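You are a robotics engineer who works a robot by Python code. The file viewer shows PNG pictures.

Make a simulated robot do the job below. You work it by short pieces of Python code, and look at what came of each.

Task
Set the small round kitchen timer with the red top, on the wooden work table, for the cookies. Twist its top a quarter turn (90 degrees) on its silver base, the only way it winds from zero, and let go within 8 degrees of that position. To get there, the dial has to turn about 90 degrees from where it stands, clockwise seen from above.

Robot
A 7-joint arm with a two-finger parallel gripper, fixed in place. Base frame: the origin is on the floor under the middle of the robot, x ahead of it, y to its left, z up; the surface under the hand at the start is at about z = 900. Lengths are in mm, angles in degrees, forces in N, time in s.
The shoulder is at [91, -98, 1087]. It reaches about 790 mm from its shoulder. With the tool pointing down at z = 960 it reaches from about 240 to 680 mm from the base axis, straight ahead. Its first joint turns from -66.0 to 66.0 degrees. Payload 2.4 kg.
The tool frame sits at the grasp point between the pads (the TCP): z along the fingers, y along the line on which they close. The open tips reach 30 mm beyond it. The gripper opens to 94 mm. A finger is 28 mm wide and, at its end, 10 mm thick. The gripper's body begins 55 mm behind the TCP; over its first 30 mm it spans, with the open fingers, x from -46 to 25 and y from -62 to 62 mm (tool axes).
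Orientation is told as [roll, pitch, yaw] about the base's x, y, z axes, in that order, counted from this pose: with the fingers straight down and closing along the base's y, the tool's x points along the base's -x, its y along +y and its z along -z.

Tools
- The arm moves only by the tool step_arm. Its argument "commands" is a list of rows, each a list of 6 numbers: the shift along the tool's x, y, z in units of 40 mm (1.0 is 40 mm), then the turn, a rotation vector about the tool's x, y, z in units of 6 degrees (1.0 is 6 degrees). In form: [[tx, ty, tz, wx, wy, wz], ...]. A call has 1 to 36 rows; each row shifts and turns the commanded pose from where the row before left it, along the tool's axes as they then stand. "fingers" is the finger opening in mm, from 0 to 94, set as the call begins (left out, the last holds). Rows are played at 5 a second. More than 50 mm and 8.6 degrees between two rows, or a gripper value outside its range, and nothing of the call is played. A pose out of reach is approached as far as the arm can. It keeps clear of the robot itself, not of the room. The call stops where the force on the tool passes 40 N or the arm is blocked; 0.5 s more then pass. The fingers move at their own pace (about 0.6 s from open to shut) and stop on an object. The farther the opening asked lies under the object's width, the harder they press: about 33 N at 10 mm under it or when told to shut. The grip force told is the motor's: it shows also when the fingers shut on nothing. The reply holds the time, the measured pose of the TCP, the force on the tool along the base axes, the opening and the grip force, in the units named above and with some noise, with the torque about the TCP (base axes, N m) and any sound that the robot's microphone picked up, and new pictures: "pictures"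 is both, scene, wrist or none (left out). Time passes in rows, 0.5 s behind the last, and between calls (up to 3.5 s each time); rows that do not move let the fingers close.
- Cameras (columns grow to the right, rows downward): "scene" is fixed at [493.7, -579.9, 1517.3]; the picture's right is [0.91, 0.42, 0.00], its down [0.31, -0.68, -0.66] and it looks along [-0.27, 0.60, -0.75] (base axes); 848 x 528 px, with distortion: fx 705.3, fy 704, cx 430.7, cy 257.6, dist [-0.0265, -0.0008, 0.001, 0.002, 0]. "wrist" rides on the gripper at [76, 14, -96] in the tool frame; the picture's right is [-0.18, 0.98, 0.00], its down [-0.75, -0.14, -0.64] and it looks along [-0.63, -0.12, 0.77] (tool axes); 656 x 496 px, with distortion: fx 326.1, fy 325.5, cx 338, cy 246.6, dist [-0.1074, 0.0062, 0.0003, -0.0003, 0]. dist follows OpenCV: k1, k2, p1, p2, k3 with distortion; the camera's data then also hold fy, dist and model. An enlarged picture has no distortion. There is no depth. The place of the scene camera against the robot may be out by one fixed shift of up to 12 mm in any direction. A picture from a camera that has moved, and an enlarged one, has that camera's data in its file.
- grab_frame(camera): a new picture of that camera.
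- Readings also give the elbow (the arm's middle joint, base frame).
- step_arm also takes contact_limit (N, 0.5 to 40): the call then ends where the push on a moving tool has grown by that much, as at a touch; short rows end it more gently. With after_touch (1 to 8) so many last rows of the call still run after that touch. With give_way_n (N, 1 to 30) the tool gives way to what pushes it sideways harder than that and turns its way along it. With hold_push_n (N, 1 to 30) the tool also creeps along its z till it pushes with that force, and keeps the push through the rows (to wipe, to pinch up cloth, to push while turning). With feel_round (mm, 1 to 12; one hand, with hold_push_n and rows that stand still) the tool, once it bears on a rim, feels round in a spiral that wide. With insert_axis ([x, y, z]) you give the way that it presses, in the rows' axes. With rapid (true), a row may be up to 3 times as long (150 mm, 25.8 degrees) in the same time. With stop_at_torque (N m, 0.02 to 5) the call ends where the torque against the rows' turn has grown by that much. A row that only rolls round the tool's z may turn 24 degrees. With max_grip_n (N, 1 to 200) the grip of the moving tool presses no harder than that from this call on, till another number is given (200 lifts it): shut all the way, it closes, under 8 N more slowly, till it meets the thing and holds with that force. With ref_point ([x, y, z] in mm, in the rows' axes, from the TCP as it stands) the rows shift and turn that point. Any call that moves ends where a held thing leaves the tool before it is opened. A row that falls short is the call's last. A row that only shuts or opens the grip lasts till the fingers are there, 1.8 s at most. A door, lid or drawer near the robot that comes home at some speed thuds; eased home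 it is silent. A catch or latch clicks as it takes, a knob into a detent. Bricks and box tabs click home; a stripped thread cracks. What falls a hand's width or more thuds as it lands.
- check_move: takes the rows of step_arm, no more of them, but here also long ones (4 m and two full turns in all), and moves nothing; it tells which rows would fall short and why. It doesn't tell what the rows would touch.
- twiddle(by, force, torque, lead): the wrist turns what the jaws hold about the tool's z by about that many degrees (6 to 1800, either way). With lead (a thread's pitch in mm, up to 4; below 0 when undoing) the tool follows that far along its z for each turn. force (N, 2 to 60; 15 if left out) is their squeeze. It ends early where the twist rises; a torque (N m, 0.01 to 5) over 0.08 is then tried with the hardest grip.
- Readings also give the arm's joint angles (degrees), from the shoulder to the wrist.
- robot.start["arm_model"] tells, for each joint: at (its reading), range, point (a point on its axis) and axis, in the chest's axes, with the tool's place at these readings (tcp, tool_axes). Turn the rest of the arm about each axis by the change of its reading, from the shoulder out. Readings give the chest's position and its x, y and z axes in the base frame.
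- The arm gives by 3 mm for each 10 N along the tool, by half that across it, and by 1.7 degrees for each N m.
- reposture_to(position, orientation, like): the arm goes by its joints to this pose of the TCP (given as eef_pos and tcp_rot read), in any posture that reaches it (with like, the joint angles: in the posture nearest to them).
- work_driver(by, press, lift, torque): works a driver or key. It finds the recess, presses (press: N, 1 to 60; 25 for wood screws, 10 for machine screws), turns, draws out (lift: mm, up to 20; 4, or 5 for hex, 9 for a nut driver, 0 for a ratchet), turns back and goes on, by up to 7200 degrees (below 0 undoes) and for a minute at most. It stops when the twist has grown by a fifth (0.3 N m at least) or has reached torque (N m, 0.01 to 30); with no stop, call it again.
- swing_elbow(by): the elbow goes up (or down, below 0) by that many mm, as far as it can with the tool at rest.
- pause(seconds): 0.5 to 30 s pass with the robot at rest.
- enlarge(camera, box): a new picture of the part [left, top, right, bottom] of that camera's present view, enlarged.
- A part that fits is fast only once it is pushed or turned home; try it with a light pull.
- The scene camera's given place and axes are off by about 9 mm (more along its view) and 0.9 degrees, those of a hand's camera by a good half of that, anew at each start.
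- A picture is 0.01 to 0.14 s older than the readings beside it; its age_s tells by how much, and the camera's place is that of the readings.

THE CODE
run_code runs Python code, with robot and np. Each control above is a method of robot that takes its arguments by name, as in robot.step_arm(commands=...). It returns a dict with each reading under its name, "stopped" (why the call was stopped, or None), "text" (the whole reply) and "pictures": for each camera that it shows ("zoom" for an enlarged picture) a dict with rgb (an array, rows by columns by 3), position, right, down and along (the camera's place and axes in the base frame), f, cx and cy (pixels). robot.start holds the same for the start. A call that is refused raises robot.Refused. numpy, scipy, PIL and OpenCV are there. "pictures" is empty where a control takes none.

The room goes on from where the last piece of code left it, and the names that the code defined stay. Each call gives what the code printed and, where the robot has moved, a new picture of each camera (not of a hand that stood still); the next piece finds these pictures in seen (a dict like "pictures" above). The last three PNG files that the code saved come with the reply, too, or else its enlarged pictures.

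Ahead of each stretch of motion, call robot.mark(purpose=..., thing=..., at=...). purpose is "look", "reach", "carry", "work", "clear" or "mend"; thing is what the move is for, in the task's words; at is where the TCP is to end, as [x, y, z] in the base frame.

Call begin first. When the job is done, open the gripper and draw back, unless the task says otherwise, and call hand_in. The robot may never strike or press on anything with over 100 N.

Request:
begin()

```text
The code runs in /workdir/runs/start0.
t: 0.0
eef_pos: [279.0, -62.8, 1127.3]
tcp_rot: [0.0, 0.0, -0.1]
ft_force: [-0.6, 1.2, 0.0]
moment: [0.02, 0.02, -0.02]
gripper_width: 94.1
grip_force: 0.1
joint angles: [47.3, -58.0, -18.6, 131.3, 0.0, 67.3, 10.8]
elbow: [23.7, -112.4, 1404.5]
chest position: [-0.0, 0.4, 1119.5]
chest axes: [[1.0, -0.0004, 0.0], [0.0004, 1.0, 0.0], [0.0, 0.0, 1.0]]
at 0 s; pictures: scene, wrist
```

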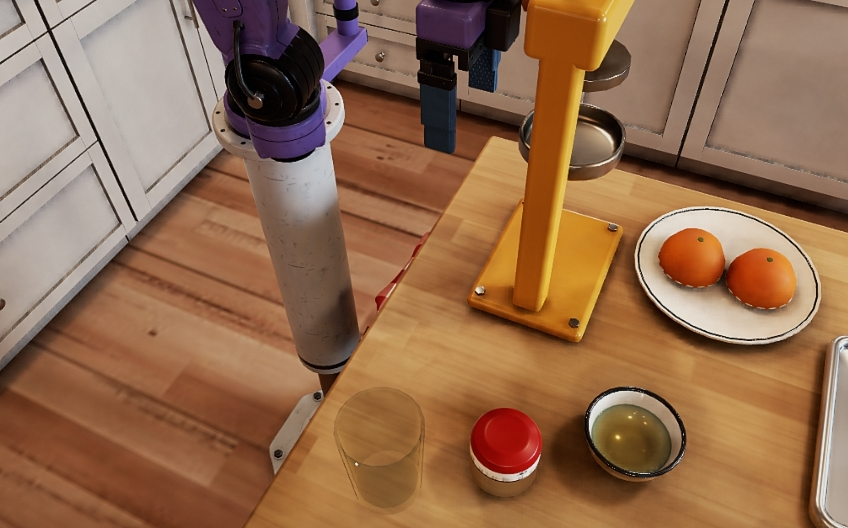

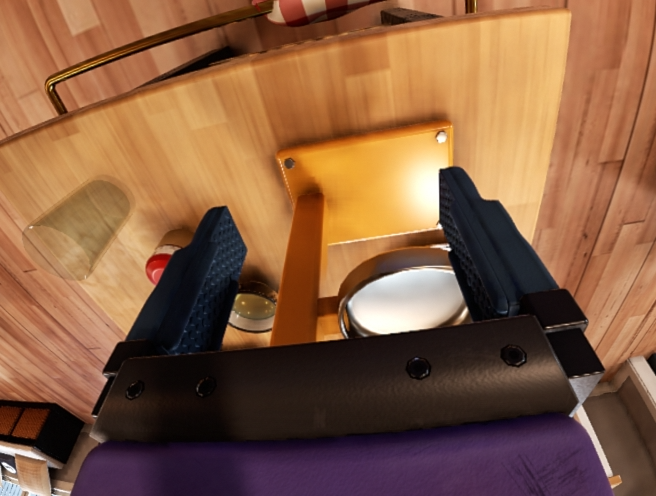

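```python
print(robot.start.keys())
print(robot.start['arm_model'])
for k,v in robot.start['pictures'].items():
    print(k,{a:b for a,b in v.items() if a!='rgb'})
z1=robot.enlarge(camera='scene',box=[440,390,580,510])
z2=robot.enlarge(camera='wrist',box=[110,200,230,310])
z3=robot.enlarge(camera='scene',box=[380,0,680,350])
print(z1['text'])
```

```text
dict_keys(['stopped', 'text', 't', 'eef_pos', 'tcp_rot', 'ft_force', 'moment', 'gripper_width', 'grip_force', 'joint angles', 'elbow', 'chest position', 'chest axes', 'pictures', 'arm_model'])
{'at': [47.26, -58.0, -18.59, 131.33, 0.0, 67.27, 10.77], 'range': [[-64.0, 64.0], [-129.0, 129.0], [-84.0, 118.0], [2.0, 147.0], [-164.0, 164.0], [-115.0, 115.0], [-172.0, 172.0]], 'point': [[0.0, 0.0, -113.0], [90.9, -98.4, -33.0], [90.9, -98.4, 0.0], [24.4, -111.0, 284.5], [112.4, -94.3, 275.6], [278.0, -62.9, 205.0], [278.0, -62.9, 142.0]], 'axis': [[0.0, 0.0, -1.0], [0.0, 0.0, -1.0], [-0.1863, 0.9825, 0.0], [-0.1863, 0.9825, 0.0], [0.9061, 0.1718, -0.3866], [-0.1863, 0.9825, 0.0], [-0.0001, -0.0001, -1.0]], 'slides': [False, False, False, False, False, False, False], 'tcp': [278.0, -62.9, 7.0], 'tool_axes': [[-1.0, 0.0005, 0.0001], [0.0005, 1.0, -0.0001], [-0.0001, -0.0001, -1.0]]}
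scene {'position': array([ 493.7, -579.9, 1517.3]), 'right': array([0.9087, 0.4174, 0.    ]), 'down': array([ 0.3143, -0.6842, -0.6582]), 'along': array([-0.2747,  0.5981, -0.7529]), 'f': 705.3, 'cx': 430.7, 'cy': 257.6, 'fy': 704.0, 'dist': array([-0.0265, -0.0008,  0.001 ,  0.002 ,  0.    ]), 'model': 'radial', 'age_s': 0.075}
wrist {'position': array([ 201.3,  -49.3, 1223.7]), 'right': array([ 1.849e-01,  9.827e-01, -4.000e-04]), 'down': array([ 0.7529, -0.1414,  0.6427]), 'along': array([ 0.6315, -0.1191, -0.7662]), 'f': 326.1, 'cx': 338.0, 'cy': 246.6, 'fy': 325.5, 'dist': array([-0.1074,  0.0062,  0.0003, -0.0003,  0.    ]), 'model': 'radial', 'age_s': 0.04}
4.36 times; it has an f, cx and cy of its own
at 0 s; pictures: 002_zoom.png, 003_zoom.png, 004_zoom.png
```

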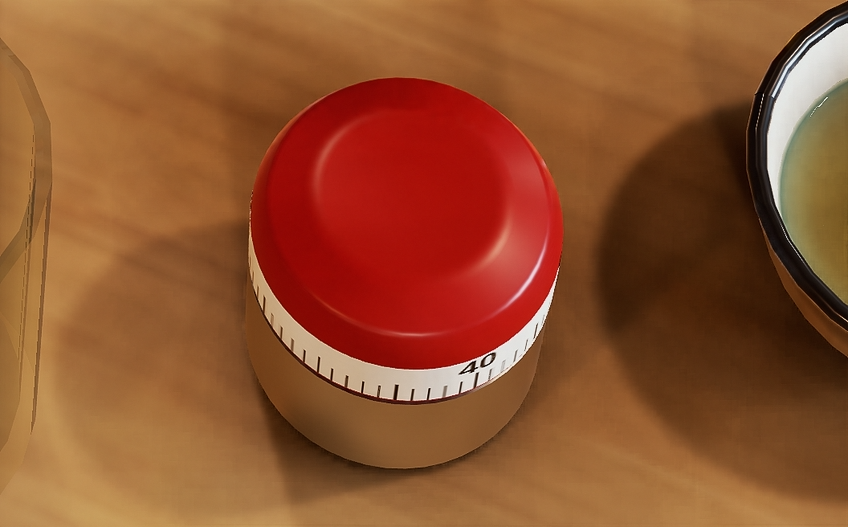

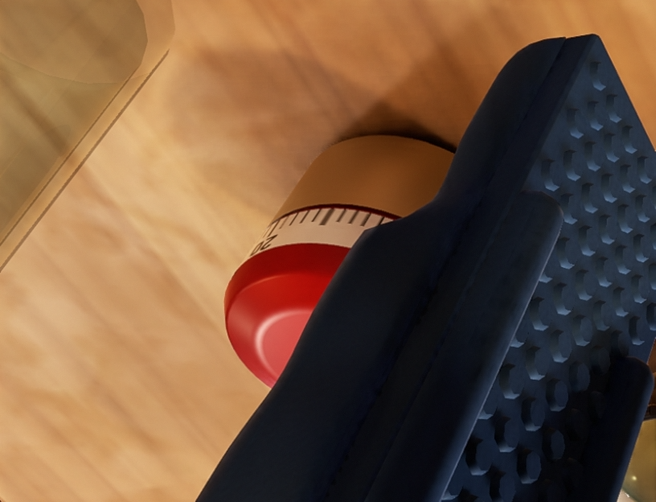

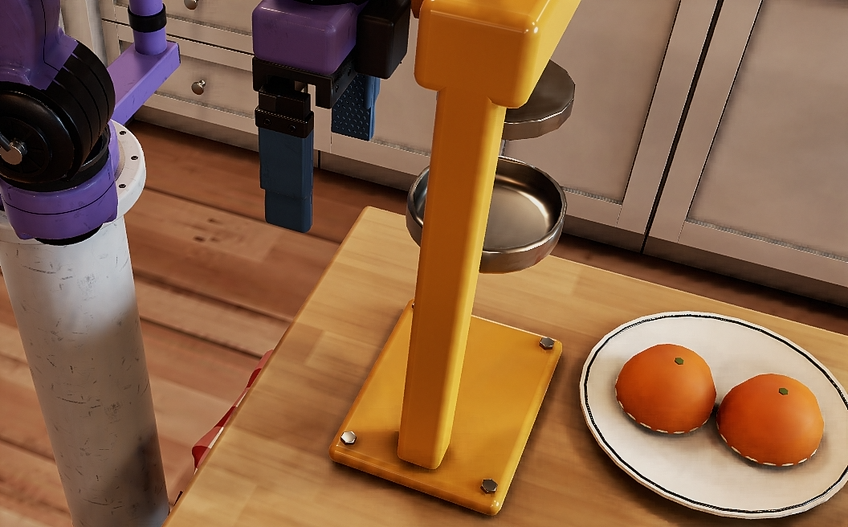

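```python
import cv2
from PIL import Image
from scipy.spatial.transform import Rotation as Rot
from scipy.optimize import least_squares
def ray(c,u,v):
    K=np.array([[c['f'],0,c['cx']],[0,c.get('fy',c['f']),c['cy']],[0,0,1.]])
    d=np.array(c.get('dist',np.zeros(5)),float)
    p=cv2.undistortPointsIter(np.array([[[u,v]]],float),K,d,None,None,(3,100,1e-9))[0,0]
    r=p[0]*np.array(c['right'])+p[1]*np.array(c['down'])+np.array(c['along'])
    return np.array(c['position'],float),r/np.linalg.norm(r)
def onz(c,u,v,z):
    o,r=ray(c,u,v); return o+r*(z-o[2])/r[2]
def proj(c,P):
    P=np.atleast_2d(P).astype(float)-c['position']
    X=np.stack([P@c['right'],P@c['down'],P@c['along']],1)
    K=np.array([[c['f'],0,c['cx']],[0,c.get('fy',c['f']),c['cy']],[0,0,1.]])
    d=np.array(c.get('dist',np.zeros(5)),float)
    return cv2.projectPoints(X,np.zeros(3),np.zeros(3),K,d)[0][:,0]
def tri(*rays):
    A=np.zeros((3,3));b=np.zeros(3)
    for o,r in rays:
        M=np.eye(3)-np.outer(r,r);A+=M;b+=M@o
    p=np.linalg.solve(A,b)
    return p,[np.linalg.norm(np.cross(p-o,r)) for o,r in rays]
S=robot.start['pictures']['scene'];W=robot.start['pictures']['wrist']
Z1=z1['pictures']['zoom'];Z2=z2['pictures']['zoom'];Z3=z3['pictures']['zoom']
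np.set_printoptions(precision=1,suppress=True)
print({a:b for a,b in Z1.items() if a!='rgb'})
print('bolt',tri(ray(S,480,291),ray(W,289,163)))
print('table corner',tri(ray(S,492,137),ray(W,571,10)))
print('timer bottom near',onz(Z1,400,468,900),'wrist',onz(Z2,370,135,900))
for z in (940,950,960,970): print(z,onz(Z1,410,190,z),onz(Z1,251,215,z),onz(Z1,563,245,z))
print('glass base',onz(S,388,478,900),onz(W,105,200,900))
print('glass top',tri(ray(S,380,427),ray(W,57,250)))
print('bowl',tri(ray(S,635,431),ray(W,252,308)))
print('column base',onz(S,513,304,912),onz(S,540,312,912),onz(S,548,296,912))
print('plate',[onz(S,*p,910) for p in [(469,300),(580,338),(623,227)]])
```

```text
{'position': array([ 493.7, -579.9, 1517.3]), 'right': array([0.9, 0.4, 0. ]), 'down': array([ 0.3, -0.7, -0.7]), 'along': array([-0.3,  0.6, -0.8]), 'f': 3076.0, 'cx': 78.0, 'cy': -578.8, 'age_s': 0.075}
bolt (array([ 340. , -124.5,  913.7]), [np.float64(3.4383100748206226), np.float64(3.438310074820644)])
table corner (array([242.6, 169.5, 876.7]), [np.float64(2.662226236284078), np.float64(2.6622262362841194)])
timer bottom near [ 447.8 -321.5  900. ] wrist [ 401.4 -296.5  900. ]
940 [ 432.  -282.8  940. ] [ 404.6 -301.5  940. ] [ 464.3 -281.3  940. ]
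950 [ 433.1 -287.9  950. ] [ 406.1 -306.3  950. ] [ 464.9 -286.4  950. ]
960 [ 434.1 -293.1  960. ] [ 407.6 -311.1  960. ] [ 465.4 -291.6  960. ]
970 [ 435.2 -298.2  970. ] [ 409.2 -316.   970. ] [ 465.9 -296.8  970. ]
glass base [ 344.8 -349.5  900. ] [ 342.  -366.2  900. ]
glass top (array([ 340.4, -353.9, 1002.4]), [np.float64(4.192313030741567), np.float64(4.192313030741532)])
bowl (array([ 533.2, -232.1,  933.4]), [np.float64(3.911050315738609), np.float64(3.9110503157385463)])
column base [ 381.2 -122.5  912. ] [ 411.1 -120.6  912. ] [412.  -96.3 912. ]
plate [array([ 335.5, -135.8,  910. ]), array([ 459.6, -133.8,  910. ]), array([459.7,  42.1, 910. ])]
at 0 s; pictures: none, as the robot has not moved
```

```python
z1b=robot.enlarge(camera='scene',box=[460,402,556,502]);Z1b=z1b['pictures']['zoom']
print(Z1b['rgb'].shape,Z1b['f'])
def circ(cx,cy,z,r,n=360):
    a=np.linspace(0,2*np.pi,n);return np.stack([cx+r*np.cos(a),cy+r*np.sin(a),np.full(n,z)],1)
pts={'bot':[(262,390),(290,430),(330,456),(400,468),(460,458),(505,425),(530,385)],
'gap':[(252,285),(270,325),(300,361),(340,388),(400,403),(450,399),(500,376),(535,338)],
'wtop':[(255,255),(272,295),(300,328),(340,355),(400,370),(450,364),(500,342),(535,310),(553,280)],
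'rim':[(300,290),(345,322),(410,336),(470,326),(515,298),(545,260),(400,78),(330,92),(470,95),(530,145),(280,135)]}
def res(p):
    cx,cy,r,zg,zw,zr,rr=p;out=[]
    for k,z,R in (('bot',900,r),('gap',zg,r),('wtop',zw,r),('rim',zr,rr)):
        uv=proj(Z1,circ(cx,cy,z,R,2000))
        for q in pts[k]: out.append(np.min(np.linalg.norm(uv-q,axis=1)))
    return out
s=least_squares(res,[435,-292,31,925,935,950,29],diff_step=1e-4)
print(s.x,np.array(s.fun))
im=Z1['rgb'].copy();im2=Z2['rgb'].copy()
cx,cy,r,zg,zw,zr,rr=s.x
for z,R in ((900,r),(zg,r),(zw,r),(zr,rr),(958,19)):
    cv2.polylines(im,[proj(Z1,circ(cx,cy,z,R)).astype(np.int32)],True,(0,255,0),1)
    cv2.polylines(im2,[proj(Z2,circ(cx,cy,z,R)).astype(np.int32)],True,(0,255,0),1)
Image.fromarray(im).save('a.png');Image.fromarray(im2).save('b.png');Image.fromarray(Z1b['rgb']).save('c.png')
```

```text
(527, 848, 3) 3690.7
[ 434.3 -293.8   31.2  932.9  948.3  955.9   28.3] [3.6 0.4 0.5 2.  1.8 2.4 3.5 1.8 2.2 1.3 0.1 0.3 1.1 1.6 1.5 0.3 1.4 2.
 2.6 0.9 2.3 3.4 2.5 0.7 3.  1.5 2.1 2.9 2.1 2.1 2.2 0.4 1.8 0.8 3. ]
at 0 s; pictures: a.png, b.png, c.png
```

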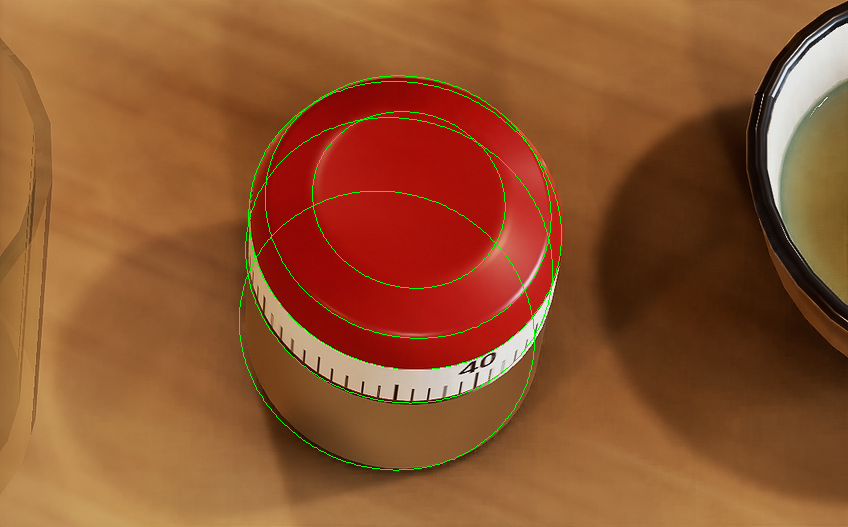

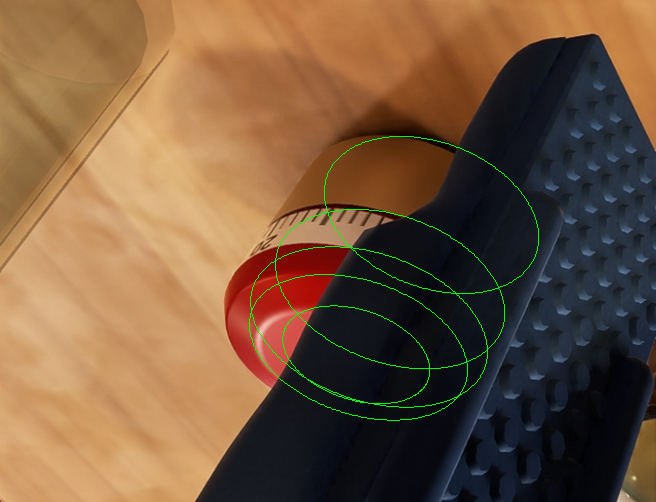

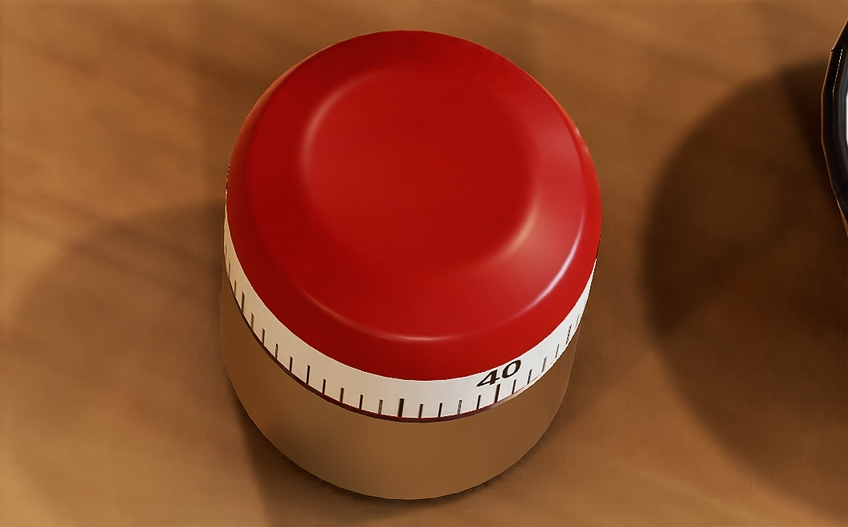

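```python
z4=robot.enlarge(camera='scene',box=[400,0,660,160]);Z4=z4['pictures']['zoom']
z5=robot.enlarge(camera='scene',box=[300,370,560,528]);Z5=z5['pictures']['zoom']
for z in (1100,1150,1200,1230,1260): print(z,proj(S,[[381,-122,z],[411,-121,z]]).ravel())
for z in (990,1000,1010,1020): print(z,onz(S,334,432,z),onz(S,425,420,z),onz(S,380,427,z))
print(proj(S,[[279,-62.8-52,1097],[279,-62.8+52,1097]]))
im=Z5['rgb'].copy()
for z,R in ((900,30),(1005,36)):
    cv2.polylines(im,[proj(Z5,circ(345,-350,z,R)).astype(np.int32)],True,(0,255,0),1)
Image.fromarray(im).save('a.png')
im=Z4['rgb'].copy()
for sy in(-1,1):
    P=[[279+a,-62.8+sy*b,1097.3] for a,b in((-14,47),(14,47),(14,57),(-14,57))]
    cv2.polylines(im,[proj(Z4,P).astype(np.int32)],True,(0,255,0),1)
Image.fromarray(im).save('b.png')
```

```text
1100 [531.8 173.5 564.9 182.5]
1150 [538.3 128.3 573.7 137.3]
1200 [545.6  77.  583.6  85.9]
1230 [550.6  42.8 590.2  51.5]
1260 [555.9   5.5 597.4  14.1]
990 [ 308.6 -366.5  990. ] [ 371.6 -325.4  990. ] [ 340.7 -346.7  990. ]
1000 [ 312.1 -370.5 1000. ] [ 373.9 -330.2 1000. ] [ 343.6 -351.1 1000. ]
1010 [ 315.6 -374.6 1010. ] [ 376.2 -335.1 1010. ] [ 346.5 -355.5 1010. ]
1020 [ 319.1 -378.6 1020. ] [ 378.5 -339.9 1020. ] [ 349.4 -359.9 1020. ]
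[[429.7 140.3]
 [472.5  80.8]]
at 0 s; pictures: a.png, b.png
```

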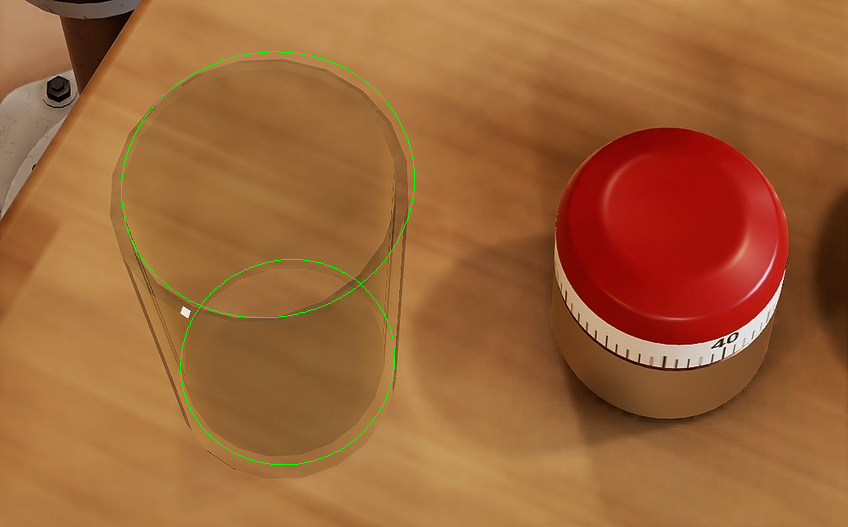

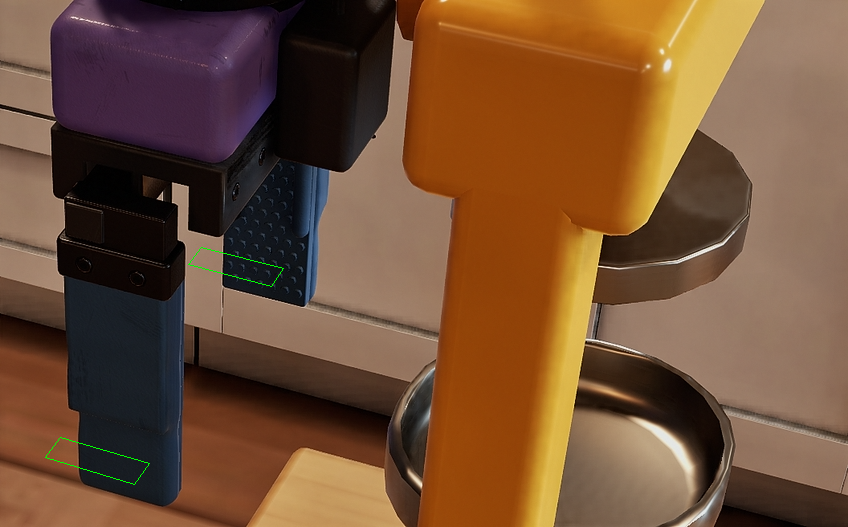

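```python
R0=np.diag([-1.,1,-1])
def Rof(rpy): return Rot.from_euler('xyz',rpy,degrees=True).as_matrix()@R0
def rows_for(p,R,poses):
    rows=[]
    for q,rpy in poses:
        Rn=Rof(rpy);q=np.array(q,float)
        rows.append(list(R.T@(q-p)/40)+list(Rot.from_matrix(R.T@Rn).as_rotvec(degrees=True)/6))
        p,R=q,Rn
    return [[float(x) for x in r] for r in rows]
from math import comb
def bez(C,n):
    C=np.array(C,float);m=len(C)-1
    t=np.linspace(0,1,1000)
    P=sum(comb(m,i)*(t**i*(1-t)**(m-i))[:,None]*C[i] for i in range(m+1))
    L=np.r_[0,np.cumsum(np.linalg.norm(np.diff(P,axis=0),axis=1))]
    u=np.linspace(0,1,n+1)[1:];s=(1-np.cos(np.pi*u))/2
    return np.stack([np.interp(s*L[-1],L,P[:,k]) for k in range(3)],1),s
print('head corners',onz(Z4,405,185,1215),onz(Z4,640,235,1215))
p0=np.array(robot.start['eef_pos']);Rc=Rof(robot.start['tcp_rot'])
P,sv=bez([p0,[268,-200,1127],[262,-320,1115],[425,-293,1125],[425,-293,1025]],17)
poses=[(p,[0,0,-20*s]) for p,s in zip(P,sv)]
for p,rpy in poses:
    R=Rof(rpy)
    B=np.array([p+R@[x,y,0] for x in np.linspace(-50,30,9) for y in np.linspace(-65,65,14)])
    dx=np.maximum(np.maximum(355-B[:,0],B[:,0]-425),0);dy=np.maximum(-140-B[:,1],0)
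    print(p,round(rpy[2],1),'stand',round(np.hypot(dx,dy).min()),'glass xy',round(np.hypot(p[0]-336,p[1]+352)-37),'tip over glass',round(p[2]-30-1008))
rows=rows_for(p0,Rc,poses)
print(robot.check_move(commands=rows)['text'])
ext=poses+[([425,-293,967],[0,0,-20])]+[([425,-293,967],[0,0,-20-15*i]) for i in range(1,8)]
print(robot.check_move(commands=rows_for(p0,Rc,ext))['text'])
```

```text
head corners [ 362.7 -123.6 1215. ] [ 418.3 -120.4 1215. ]
[ 278.7  -66.  1127.3] -0.2 stand 26 glass xy 255 tip over glass 89
[ 278.   -75.4 1127.2] -0.7 stand 26 glass xy 246 tip over glass 89
[ 276.9  -90.8 1127.1] -1.5 stand 26 glass xy 231 tip over glass 89
[ 275.7 -111.6 1126.7] -2.6 stand 26 glass xy 211 tip over glass 89
[ 275.  -137.1 1126. ] -4.0 stand 26 glass xy 186 tip over glass 88
[ 276.  -166.5 1125. ] -5.5 stand 23 glass xy 158 tip over glass 87
[ 280.3 -198.4 1123.4] -7.3 stand 17 glass xy 126 tip over glass 85
[ 290.5 -230.6 1121. ] -9.1 stand 35 glass xy 93 tip over glass 83
[ 309.2 -259.2 1117.1] -10.9 stand 61 glass xy 60 tip over glass 79
[ 335.5 -279.5 1110.5] -12.7 stand 75 glass xy 36 tip over glass 73
[ 364.1 -290.2 1100.6] -14.5 stand 80 glass xy 31 tip over glass 63
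[ 389.8 -294.1 1086.9] -16.0 stand 83 glass xy 42 tip over glass 49
[ 408.8 -294.4 1070. ] -17.4 stand 83 glass xy 56 tip over glass 32
[ 419.7 -293.7 1052.4] -18.5 stand 83 glass xy 65 tip over glass 14
[ 424.  -293.2 1037.6] -19.3 stand 82 glass xy 69 tip over glass 0
[ 424.9 -293.  1028.2] -19.8 stand 82 glass xy 70 tip over glass -10
[ 425. -293. 1025.] -20.0 stand 82 glass xy 70 tip over glass -13
every row is in reach
every row is in reach
at 0 s; pictures: scene, wrist
```

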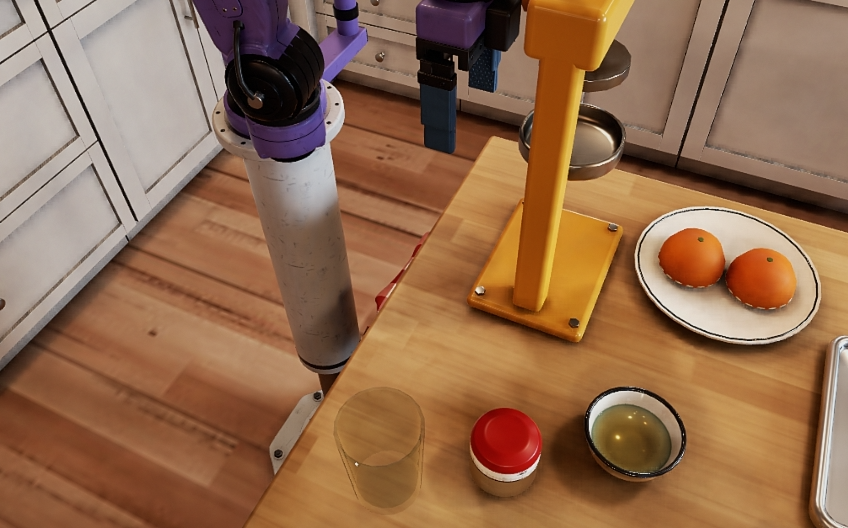

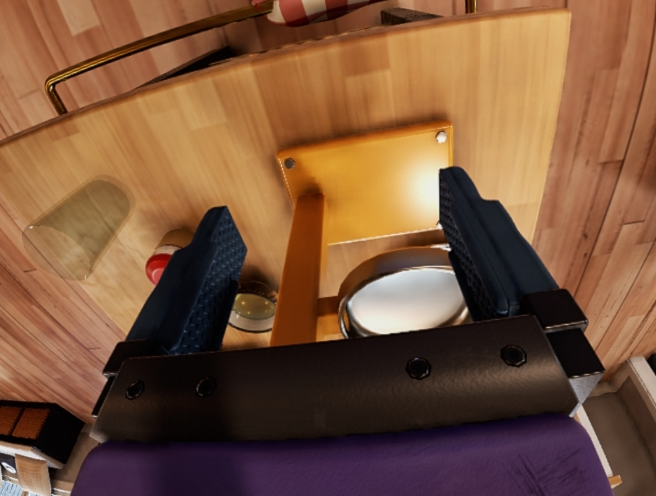

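```python
P,sv=bez([p0,[255,-190,1105],[240,-325,1075],[425,-293,1100],[425,-293,1022]],17)
poses=[(p,[0,0,-20*s**1.5]) for p,s in zip(P,sv)]
rows=rows_for(p0,Rc,poses)
print(P)
robot.mark(purpose='reach',thing='red top of the kitchen timer',at=[425,-293,1022])
r=robot.step_arm(commands=rows,fingers=84,pictures='both')
print(r['text'])
```

```text
[[ 278.4  -65.9 1126.8]
 [ 276.8  -75.  1125.1]
 [ 274.2  -89.8 1122.5]
 [ 271.1 -109.9 1118.8]
 [ 268.4 -134.6 1114.2]
 [ 267.2 -163.3 1108.9]
 [ 269.4 -194.6 1103.1]
 [ 277.8 -226.6 1097. ]
 [ 294.9 -255.5 1091. ]
 [ 320.2 -276.7 1085.1]
 [ 349.  -288.8 1078.7]
 [ 376.5 -293.9 1070.7]
 [ 399.5 -295.  1060.4]
 [ 415.5 -294.1 1047.5]
 [ 423.1 -293.3 1034.3]
 [ 424.9 -293.  1025.2]
 [ 425.  -293.  1022. ]]
t: 3.8
eef_pos: [424.5, -293.8, 1021.3]
tcp_rot: [0.0, 0.1, -19.9]
ft_force: [-1.1, -0.8, 0.1]
moment: [0.0, -0.01, 0.01]
gripper_width: 84.2
grip_force: 0.0
joint angles: [45.1, -14.0, 27.5, 101.0, 0.0, 51.6, -11.1]
elbow: [229.6, -177.8, 1363.9]
joints allow a turn about the tool's z of: [190.0, -160.0]
chest position: [-0.0, 0.4, 1119.5]
chest axes: [[1.0, 0.0, 0.0], [0.0, 1.0, 0.0], [0.0, 0.0, 1.0]]
at 4 s; pictures: scene, wrist
```

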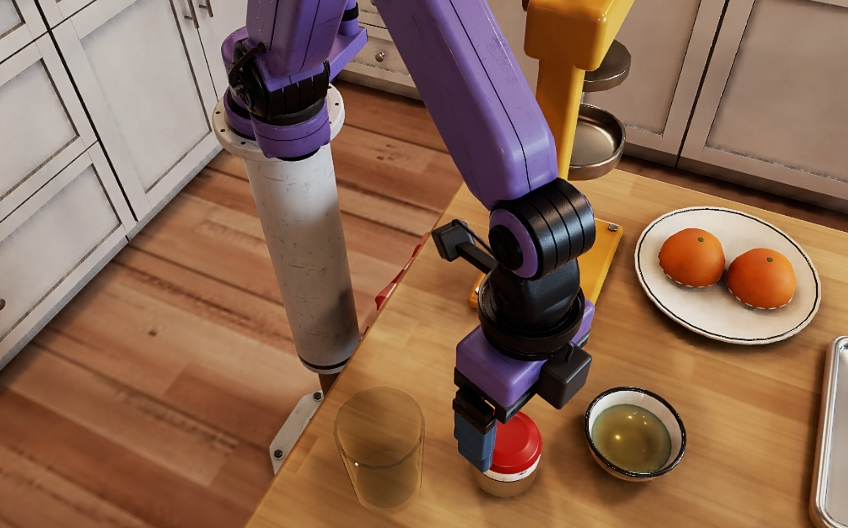

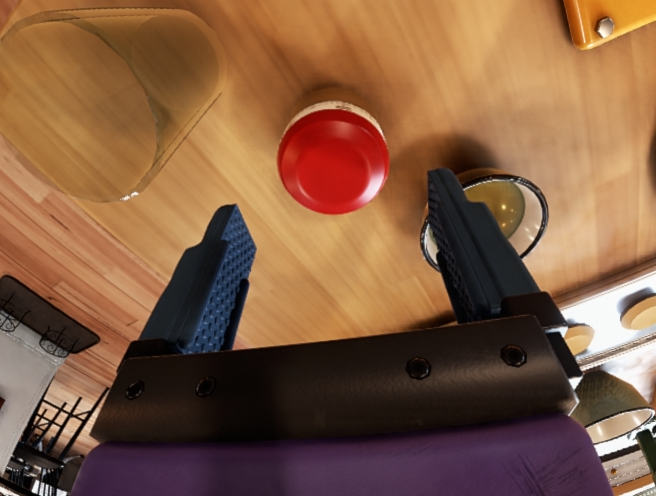

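```python
r1=r
Z6=robot.enlarge(camera='wrist',box=[243,80,423,220])['pictures']['zoom']
Z7=robot.enlarge(camera='wrist',box=[180,70,500,310])['pictures']['zoom']
Z8=robot.enlarge(camera='scene',box=[430,380,590,510])['pictures']['zoom']
p1=np.array(r['eef_pos']);R1=Rof(r['tcp_rot'])
def drawtips(c,p,R,w):
    im=c['rgb'].copy()
    for sy in(-1,1):
        Q=[p+R@[a,sy*(w/2+b),30] for a,b in((-14,0),(14,0),(14,10),(-14,10))]
        cv2.polylines(im,[proj(c,Q).astype(np.int32)],True,(0,255,0),1)
    return im
Image.fromarray(Z6['rgb']).save('a.png')
Image.fromarray(drawtips(Z7,p1,R1,84.2)).save('b.png')
Image.fromarray(drawtips(Z8,p1,R1,84.2)).save('c.png')
def redcont(c):
    a=c['rgb'].astype(float)
    m=((a[...,0]>2.6*a[...,1])&(a[...,0]>50)&(a[...,2]>0.6*a[...,1])|(a[...,0]>5*a[...,1])&(a[...,0]>50)).astype(np.uint8)
    m=cv2.morphologyEx(m,cv2.MORPH_OPEN,np.ones((5,5),np.uint8))
    cs,_=cv2.findContours(m,cv2.RETR_EXTERNAL,cv2.CHAIN_APPROX_NONE)
    return max(cs,key=cv2.contourArea)[:,0]
def fitc(c,pts,z):
    Q=np.array([onz(c,u,v,z)[:2] for u,v in pts])
    s=least_squares(lambda p:np.hypot(*(Q-p[:2]).T)-p[2],[*Q.mean(0),30],loss='soft_l1',f_scale=.3)
    return s.x,round(np.std(s.fun),2)
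c6=redcont(Z6)[::10];c1=redcont(Z1b)[::10]
for z in (940,945,950,955,960): print(z,fitc(Z6,c6,z),fitc(Z1b,c1,z))
```

```text
940 (array([ 429.1, -301.2,   33.2]), np.float64(2.74)) (array([ 433.5, -289.3,   31.6]), np.float64(0.46))
945 (array([ 427.1, -299.9,   32.3]), np.float64(2.66)) (array([ 434.1, -291.8,   31.3]), np.float64(0.45))
950 (array([ 425.1, -298.6,   31.4]), np.float64(2.59)) (array([ 434.6, -294.3,   31.1]), np.float64(0.45))
955 (array([ 423. , -297.3,   30.4]), np.float64(2.51)) (array([ 435.1, -296.8,   30.8]), np.float64(0.45))
960 (array([ 421. , -296. ,   29.5]), np.float64(2.43)) (array([ 435.6, -299.3,   30.5]), np.float64(0.44))
at 4 s; pictures: a.png, b.png, c.png
```

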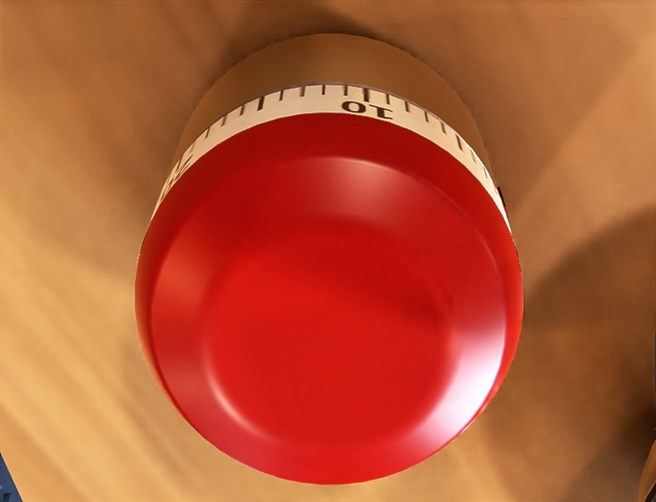

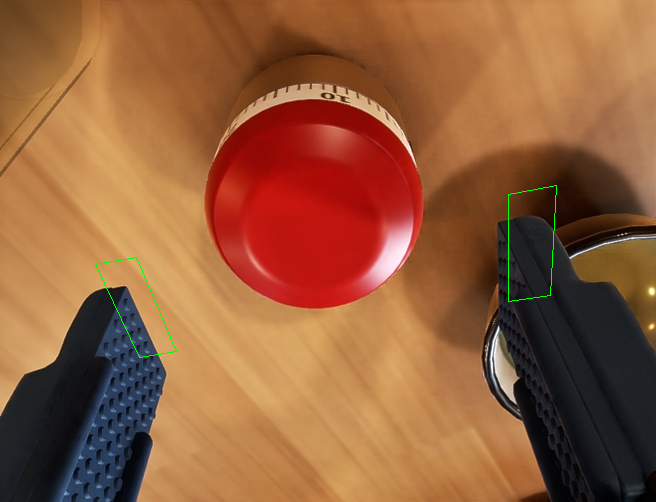

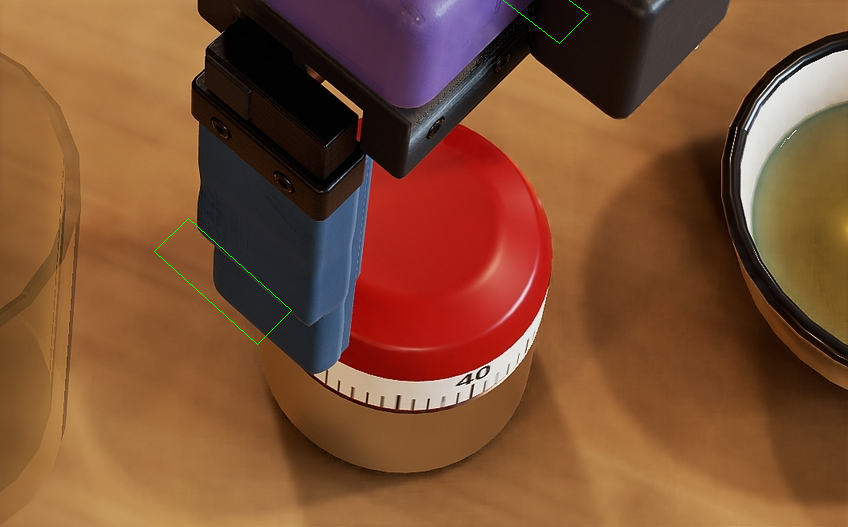

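```python
def shifted(c,d):
    c=dict(c);c['position']=np.array(c['position'])+d;return c
def wfix(c): return shifted(c,2.3*np.array(c['right'])-4.9*np.array(c['down'])+0.8*np.array(c['along']))
def sfix(c): return shifted(c,np.array([-12.8,1.0,0.5]))
W6=wfix(Z6)
wt=[(160,203),(190,166),(230,137),(280,118),(330,112),(380,118),(430,140),(470,171),(500,210)]
gap=[(190,145),(225,114),(270,92),(330,83),(380,90),(430,110),(470,145)]
bot=[(205,88),(240,59),(285,39),(330,33),(380,41),(425,63),(460,97)]
far=[(180,410),(220,450),(270,476),(330,485),(390,475),(440,450),(485,402),(512,345)]
for nm,pt,zs in (('wtop',wt,(944,948,952)),('gap',gap,(929,933,937)),('bot',bot,(896,900,904)),('far',far,(952,956,960))):
    for z in zs: print(nm,z,fitc(W6,pt,z))
print('sides',onz(W6,135,300,950),onz(W6,524,290,950))
def az(c,u,v,z,ctr):
    q=onz(c,u,v,z)[:2]-ctr;return round(np.degrees(np.arctan2(q[1],q[0])),1),round(np.hypot(*q),1)
cs=np.array([434.3,-293.8])
print('scene 40',az(Z1,475,389,933.5,cs),'35',az(Z1,396,400,933.5,cs))
cw=np.array([421.8,-293.3])
print('wrist 10',az(W6,366,88,933.5,cw),'15',az(W6,263,97,933.5,cw),'5',az(W6,461,139,933.5,cw),'ptr',az(W6,503,198,929,cw))
```

```text
wtop 944 (array([ 424. , -295.1,   31.7]), np.float64(0.06))
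wtop 948 (array([ 422.4, -294.1,   31. ]), np.float64(0.06))
wtop 952 (array([ 420.8, -293. ,   30.2]), np.float64(0.05))
gap 929 (array([ 424.4, -295.1,   32.1]), np.float64(0.07))
gap 933 (array([ 422.9, -294.2,   31.4]), np.float64(0.07))
gap 937 (array([ 421.4, -293.2,   30.7]), np.float64(0.07))
bot 896 (array([ 425.2, -296.3,   32.8]), np.float64(0.05))
bot 900 (array([ 423.9, -295.5,   32.2]), np.float64(0.05))
bot 904 (array([ 422.6, -294.6,   31.6]), np.float64(0.04))
far 952 (array([ 423.8, -294.8,   29. ]), np.float64(0.23))
far 956 (array([ 422.1, -293.8,   28.3]), np.float64(0.22))
far 960 (array([ 420.4, -292.7,   27.5]), np.float64(0.22))
sides [ 404.1 -318.9  950. ] [ 433.8 -265.2  950. ]
scene 40 (np.float64(-40.8), np.float64(31.4)) 35 (np.float64(-70.3), np.float64(31.0))
wrist 10 (np.float64(139.0), np.float64(29.8)) 15 (np.float64(170.0), np.float64(29.9)) 5 (np.float64(106.1), np.float64(29.9)) ptr (np.float64(79.9), np.float64(30.6))
at 4 s; pictures: none, as the robot has not moved
```

```python
print(Z6['position'],Z7['position'],p1+R1@[76,14,-96])
G=np.array([422.4,-294.0,968.5])
robot.mark(purpose='reach',thing='red top of the kitchen timer',at=list(G))
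n=6
sv=(1-np.cos(np.pi*np.arange(1,n+1)/n))/2
poses=[(p1+(G-p1)*np.array([min(1,2*s),min(1,2*s),s]),[0,0,-20]) for s in sv]
r=robot.step_arm(commands=rows_for(p1,Rof([0,0,-20]),poses),pictures='both')
print(r['text'])
Z9=robot.enlarge(camera='wrist',box=[190,90,490,320])['pictures']['zoom']
Z10=robot.enlarge(camera='scene',box=[430,400,590,520])['pictures']['zoom']
```

```text
[ 356.4 -254.5 1118.4] [ 356.4 -254.5 1118.4] [ 358.  -254.8 1117.4]
t: 5.3
eef_pos: [420.4, -293.4, 968.5]
tcp_rot: [0.0, 0.2, -19.8]
ft_force: [0.0, -0.8, 0.1]
moment: [0.01, -0.03, -0.01]
gripper_width: 84.2
grip_force: 0.0
joint angles: [45.1, -13.9, 33.5, 104.3, 0.0, 42.4, -11.4]
elbow: [251.4, -191.4, 1349.5]
joints allow a turn about the tool's z of: [190.0, -160.0]
chest position: [-0.0, 0.4, 1119.5]
chest axes: [[1.0, 0.0, 0.0], [0.0, 1.0, 0.0], [0.0, 0.0, 1.0]]
at 5 s; pictures: scene, wrist, 017_zoom.png, 018_zoom.png
```

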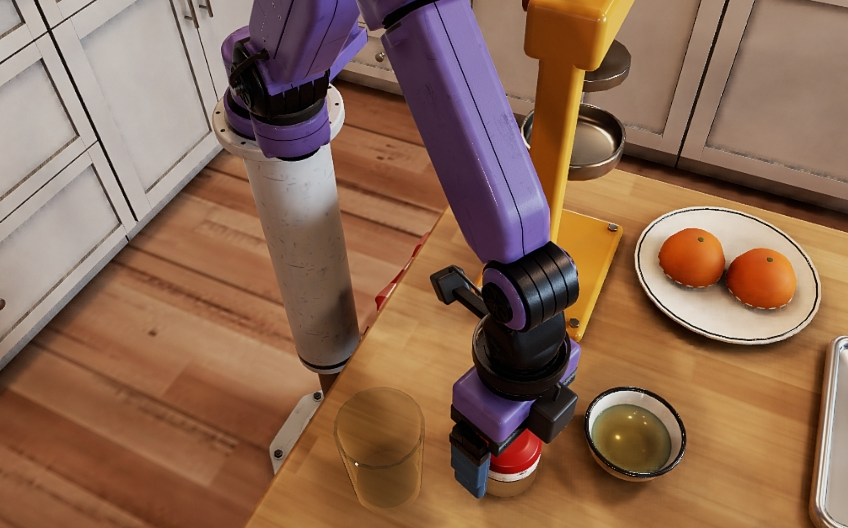

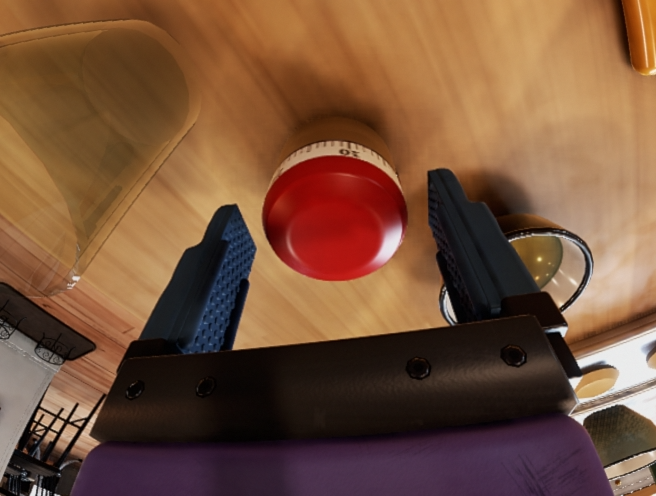

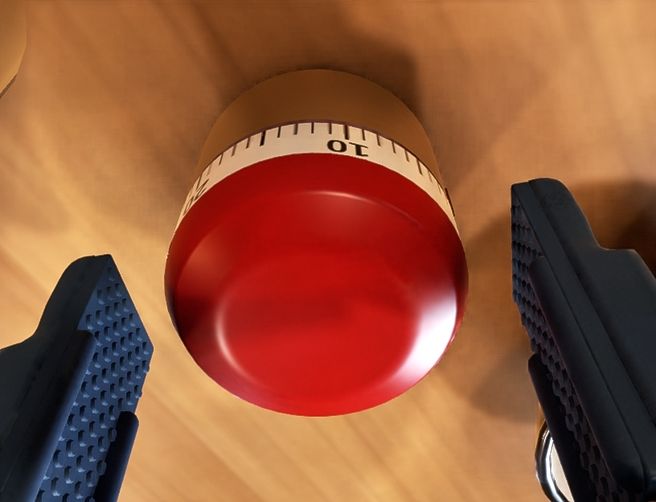

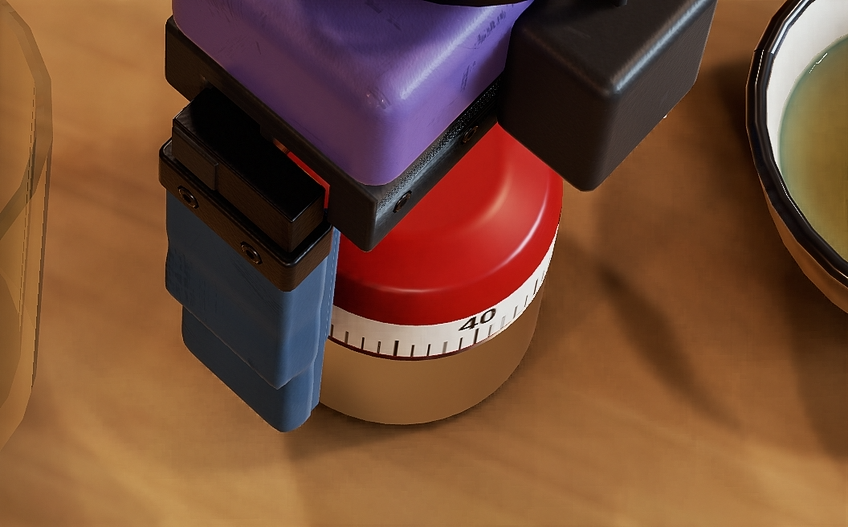

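```python
r2=r
W9=wfix(Z9)
def edge_pts(c,us,v0,v1):
    a=c['rgb'].astype(float);out=[]
    g=cv2.GaussianBlur(a[...,1],(5,5),0)
    for u in us:
        d=np.diff(g[v0:v1,u]);out.append((u,v0+np.argmin(d)+.5))
    return out
wt9=[(185,217),(210,187),(250,163),(310,152),(370,160),(410,179),(440,206)]
gap9=[(205,171),(235,144),(270,128),(320,121),(370,130),(405,148),(432,175)]
bot9=[(215,122),(245,92),(285,73),(325,69),(365,78),(400,100),(420,125)]
far9=[(200,370),(245,402),(320,416),(385,401),(430,370),(458,325)]
for nm,pt,zs in (('wtop',wt9,(944,948,952)),('gap',gap9,(929,933,937)),('bot',bot9,(896,900,904)),('far',far9,(952,956,960))):
    for z in zs: print(nm,z,fitc(W9,pt,z))
T=[onz(W9,*q,938.5) for q in ((110,254),(154,348),(511,184),(513,298))]
print(np.array(T),np.mean(T,0))
print(Z9['position'],np.array(r['eef_pos'])+Rof(r['tcp_rot'])@[76,14,-96])
```

```text
wtop 944 (array([ 423.2, -293.2,   31.3]), np.float64(0.1))
wtop 948 (array([ 420.8, -291.8,   30.2]), np.float64(0.09))
wtop 952 (array([ 418.4, -290.3,   29.1]), np.float64(0.09))
gap 929 (array([ 423.3, -293.2,   31.1]), np.float64(0.04))
gap 933 (array([ 421.2, -291.9,   30.2]), np.float64(0.04))
gap 937 (array([ 419. , -290.6,   29.2]), np.float64(0.04))
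bot 896 (array([ 423.7, -293.8,   31.4]), np.float64(0.08))
bot 900 (array([ 422. , -292.7,   30.6]), np.float64(0.08))
bot 904 (array([ 420.3, -291.6,   29.9]), np.float64(0.08))
far 952 (array([ 422.9, -293.5,   29.5]), np.float64(0.17))
far 956 (array([ 420.3, -291.9,   28.4]), np.float64(0.16))
far 960 (array([ 417.7, -290.3,   27.3]), np.float64(0.15))
[[ 395.9 -328.2  938.5]
 [ 421.1 -337.   938.5]
 [ 423.7 -248.9  938.5]
 [ 450.3 -258.3  938.5]] [ 422.7 -293.1  938.5]
[ 354.  -253.4 1065.2] [ 354.  -254.6 1064.8]
at 5 s; pictures: none, as the robot has not moved
```

```python
from scipy.ndimage import map_coordinates,gaussian_filter
def refine(c,x0,z,azs,sign,ch=1,w=1.3):
    g=gaussian_filter(c['rgb'][...,ch].astype(float),1.0);out=[]
    for a in np.radians(azs):
        rr=np.linspace(x0[2]-w,x0[2]+w,61)
        uv=proj(c,np.stack([x0[0]+rr*np.cos(a),x0[1]+rr*np.sin(a),np.full(61,z)],1))
        v=map_coordinates(g,[uv[:,1],uv[:,0]],order=3)
        out.append(uv[np.argmax(sign*np.gradient(v))])
    return out
e6=refine(W6,fitc(W6,wt,948)[0],948,np.arange(92,208,2),1)
e9=refine(W9,fitc(W9,wt9,948)[0],948,np.arange(95,205,2),1)
S1=sfix(Z1)
e1=refine(S1,fitc(S1,pts['wtop'],948)[0],948,np.arange(-140,-5,2),1)
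for z in (940,944,948,952):
    print(z,[np.round(fitc(c,e,z)[0],2).tolist() for c,e in ((W6,e6),(W9,e9),(S1,e1))])
for z in (945,950,955):
    print(z,np.linalg.norm(onz(W6,135,300,z)-onz(W6,524,290,z)),np.linalg.norm(onz(W9,164,285,z)-onz(W9,468,285,z)))
print(tri(ray(W6,366,88),ray(W9,346,125)),tri(ray(W6,263,97),ray(W9,265,131)))
print('finger in scene',[onz(sfix(Z10),*q,938.5) for q in((182,345),(283,433),(310,420))])
```

```text
940 [[425.54, -296.16, 32.37], [426.2, -295.14, 32.81], [420.54, -288.22, 31.7]]
944 [[423.92, -295.12, 31.63], [423.77, -293.65, 31.73], [420.96, -290.23, 31.48]]
948 [[422.3, -294.08, 30.89], [421.34, -292.15, 30.65], [421.38, -292.25, 31.26]]
952 [[420.68, -293.05, 30.15], [418.9, -290.66, 29.57], [421.8, -294.26, 31.04]]
945 63.19445735125884 63.4703658421191
950 61.331907727752046 60.74515905511293
955 59.46935810424525 58.01995226810686
(array([ 402. , -274.4,  923.4]), [np.float64(0.6652730560695027), np.float64(0.6652730560695865)]) (array([ 395.4, -290.4,  920.2]), [np.float64(0.5243606950108073), np.float64(0.5243606950108665)])
finger in scene [array([ 393.3, -339.4,  938.5]), array([ 418. , -347.5,  938.5]), array([ 421.8, -342.9,  938.5])]
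at 5 s; pictures: none, as the robot has not moved
```

```python
robot.mark(purpose='reach',thing='red top of the kitchen timer',at=list(G))
r=robot.step_arm(commands=[[0]*6]*3,fingers=48,pictures='both')
print(r['text']);r3=r
Z11=robot.enlarge(camera='wrist',box=[190,90,490,320])['pictures']['zoom']
Z12=robot.enlarge(camera='scene',box=[430,400,590,520])['pictures']['zoom']
```

```text
t: 7.1
eef_pos: [420.4, -293.3, 968.7]
tcp_rot: [-0.1, 0.2, -19.8]
ft_force: [0.1, 0.4, 0.3]
mean force: [0.03, 0.14, 0.19]
moment: [-0.01, 0.01, 0.0]
gripper_width: 60.5
grip_force: 32.9
joint angles: [45.1, -13.9, 33.5, 104.3, -0.1, 42.4, -11.3]
elbow: [251.4, -191.4, 1349.5]
joints allow a turn about the tool's z of: [190.0, -160.0]
chest position: [-0.0, 0.4, 1119.5]
chest axes: [[1.0, 0.0, 0.0], [0.0, 1.0, 0.0], [0.0, 0.0, 1.0]]
at 7 s; pictures: scene, wrist, 021_zoom.png, 022_zoom.png
```

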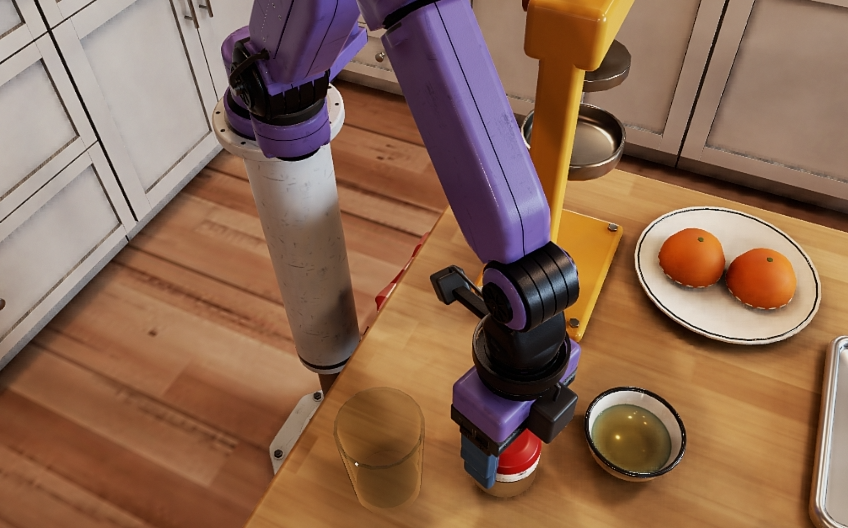

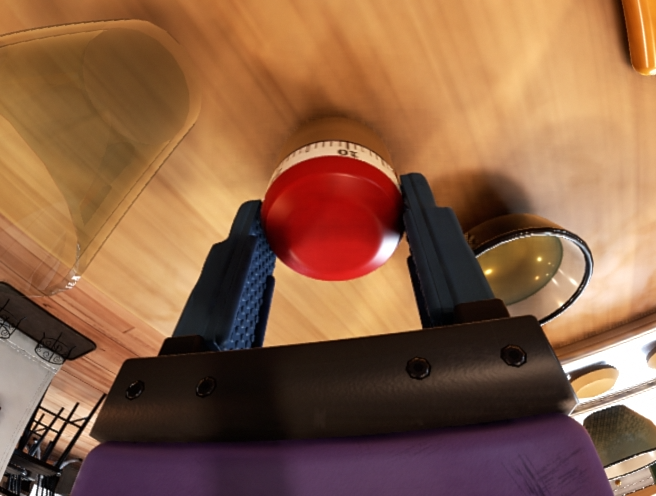

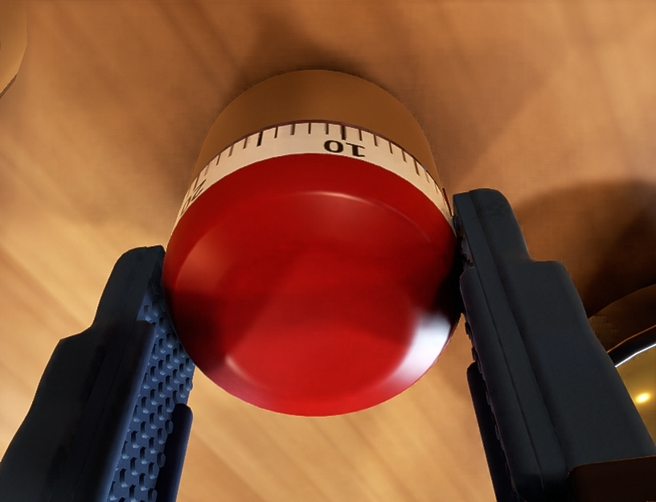

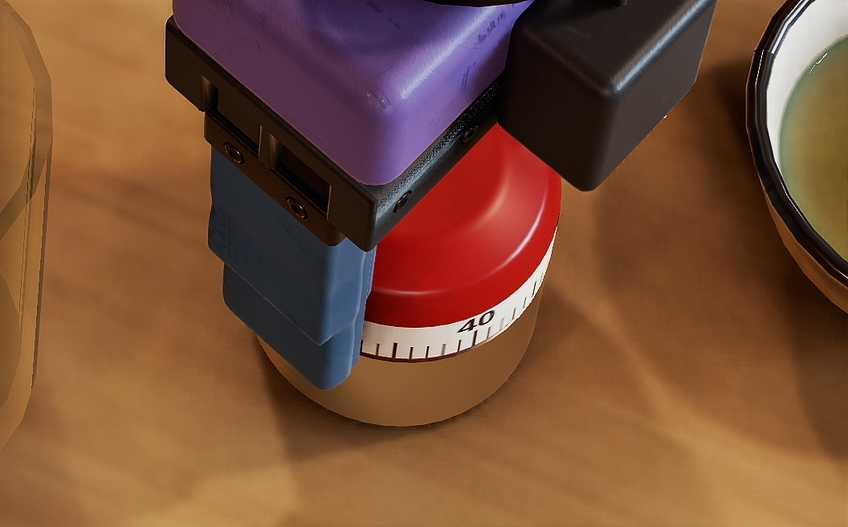

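```python
robot.mark(purpose='work',thing='red top of the kitchen timer',at=[420.4,-293.3,968])
rows=[[0]*6]*3+[[0,0,0,0,0,a/6] for a in (3,6,7,7,7)]
r=robot.step_arm(commands=rows,hold_push_n=14,pictures='both')
print(r['text']);r4=r
Z13=robot.enlarge(camera='wrist',box=[190,90,490,320])['pictures']['zoom']
Z14=robot.enlarge(camera='scene',box=[430,400,590,520])['pictures']['zoom']
```

```text
t: 9.1
eef_pos: [422.0, -294.5, 970.2]
tcp_rot: [-0.1, 0.3, -49.6]
ft_force: [-5.9, 0.2, 14.3]
moment: [0.07, 0.01, 0.03]
gripper_width: 60.5
grip_force: 32.4
joint angles: [41.2, -8.5, 33.4, 104.5, -0.1, 42.4, 17.0]
elbow: [253.4, -186.0, 1349.1]
joints allow a turn about the tool's z of: [160.0, -190.0]
chest position: [-0.3, 0.5, 1119.5]
chest axes: [[1.0, 0.0, 0.0003], [0.0, 1.0, -0.0001], [-0.0003, 0.0001, 1.0]]
at 9 s; pictures: scene, wrist, 025_zoom.png, 026_zoom.png
```

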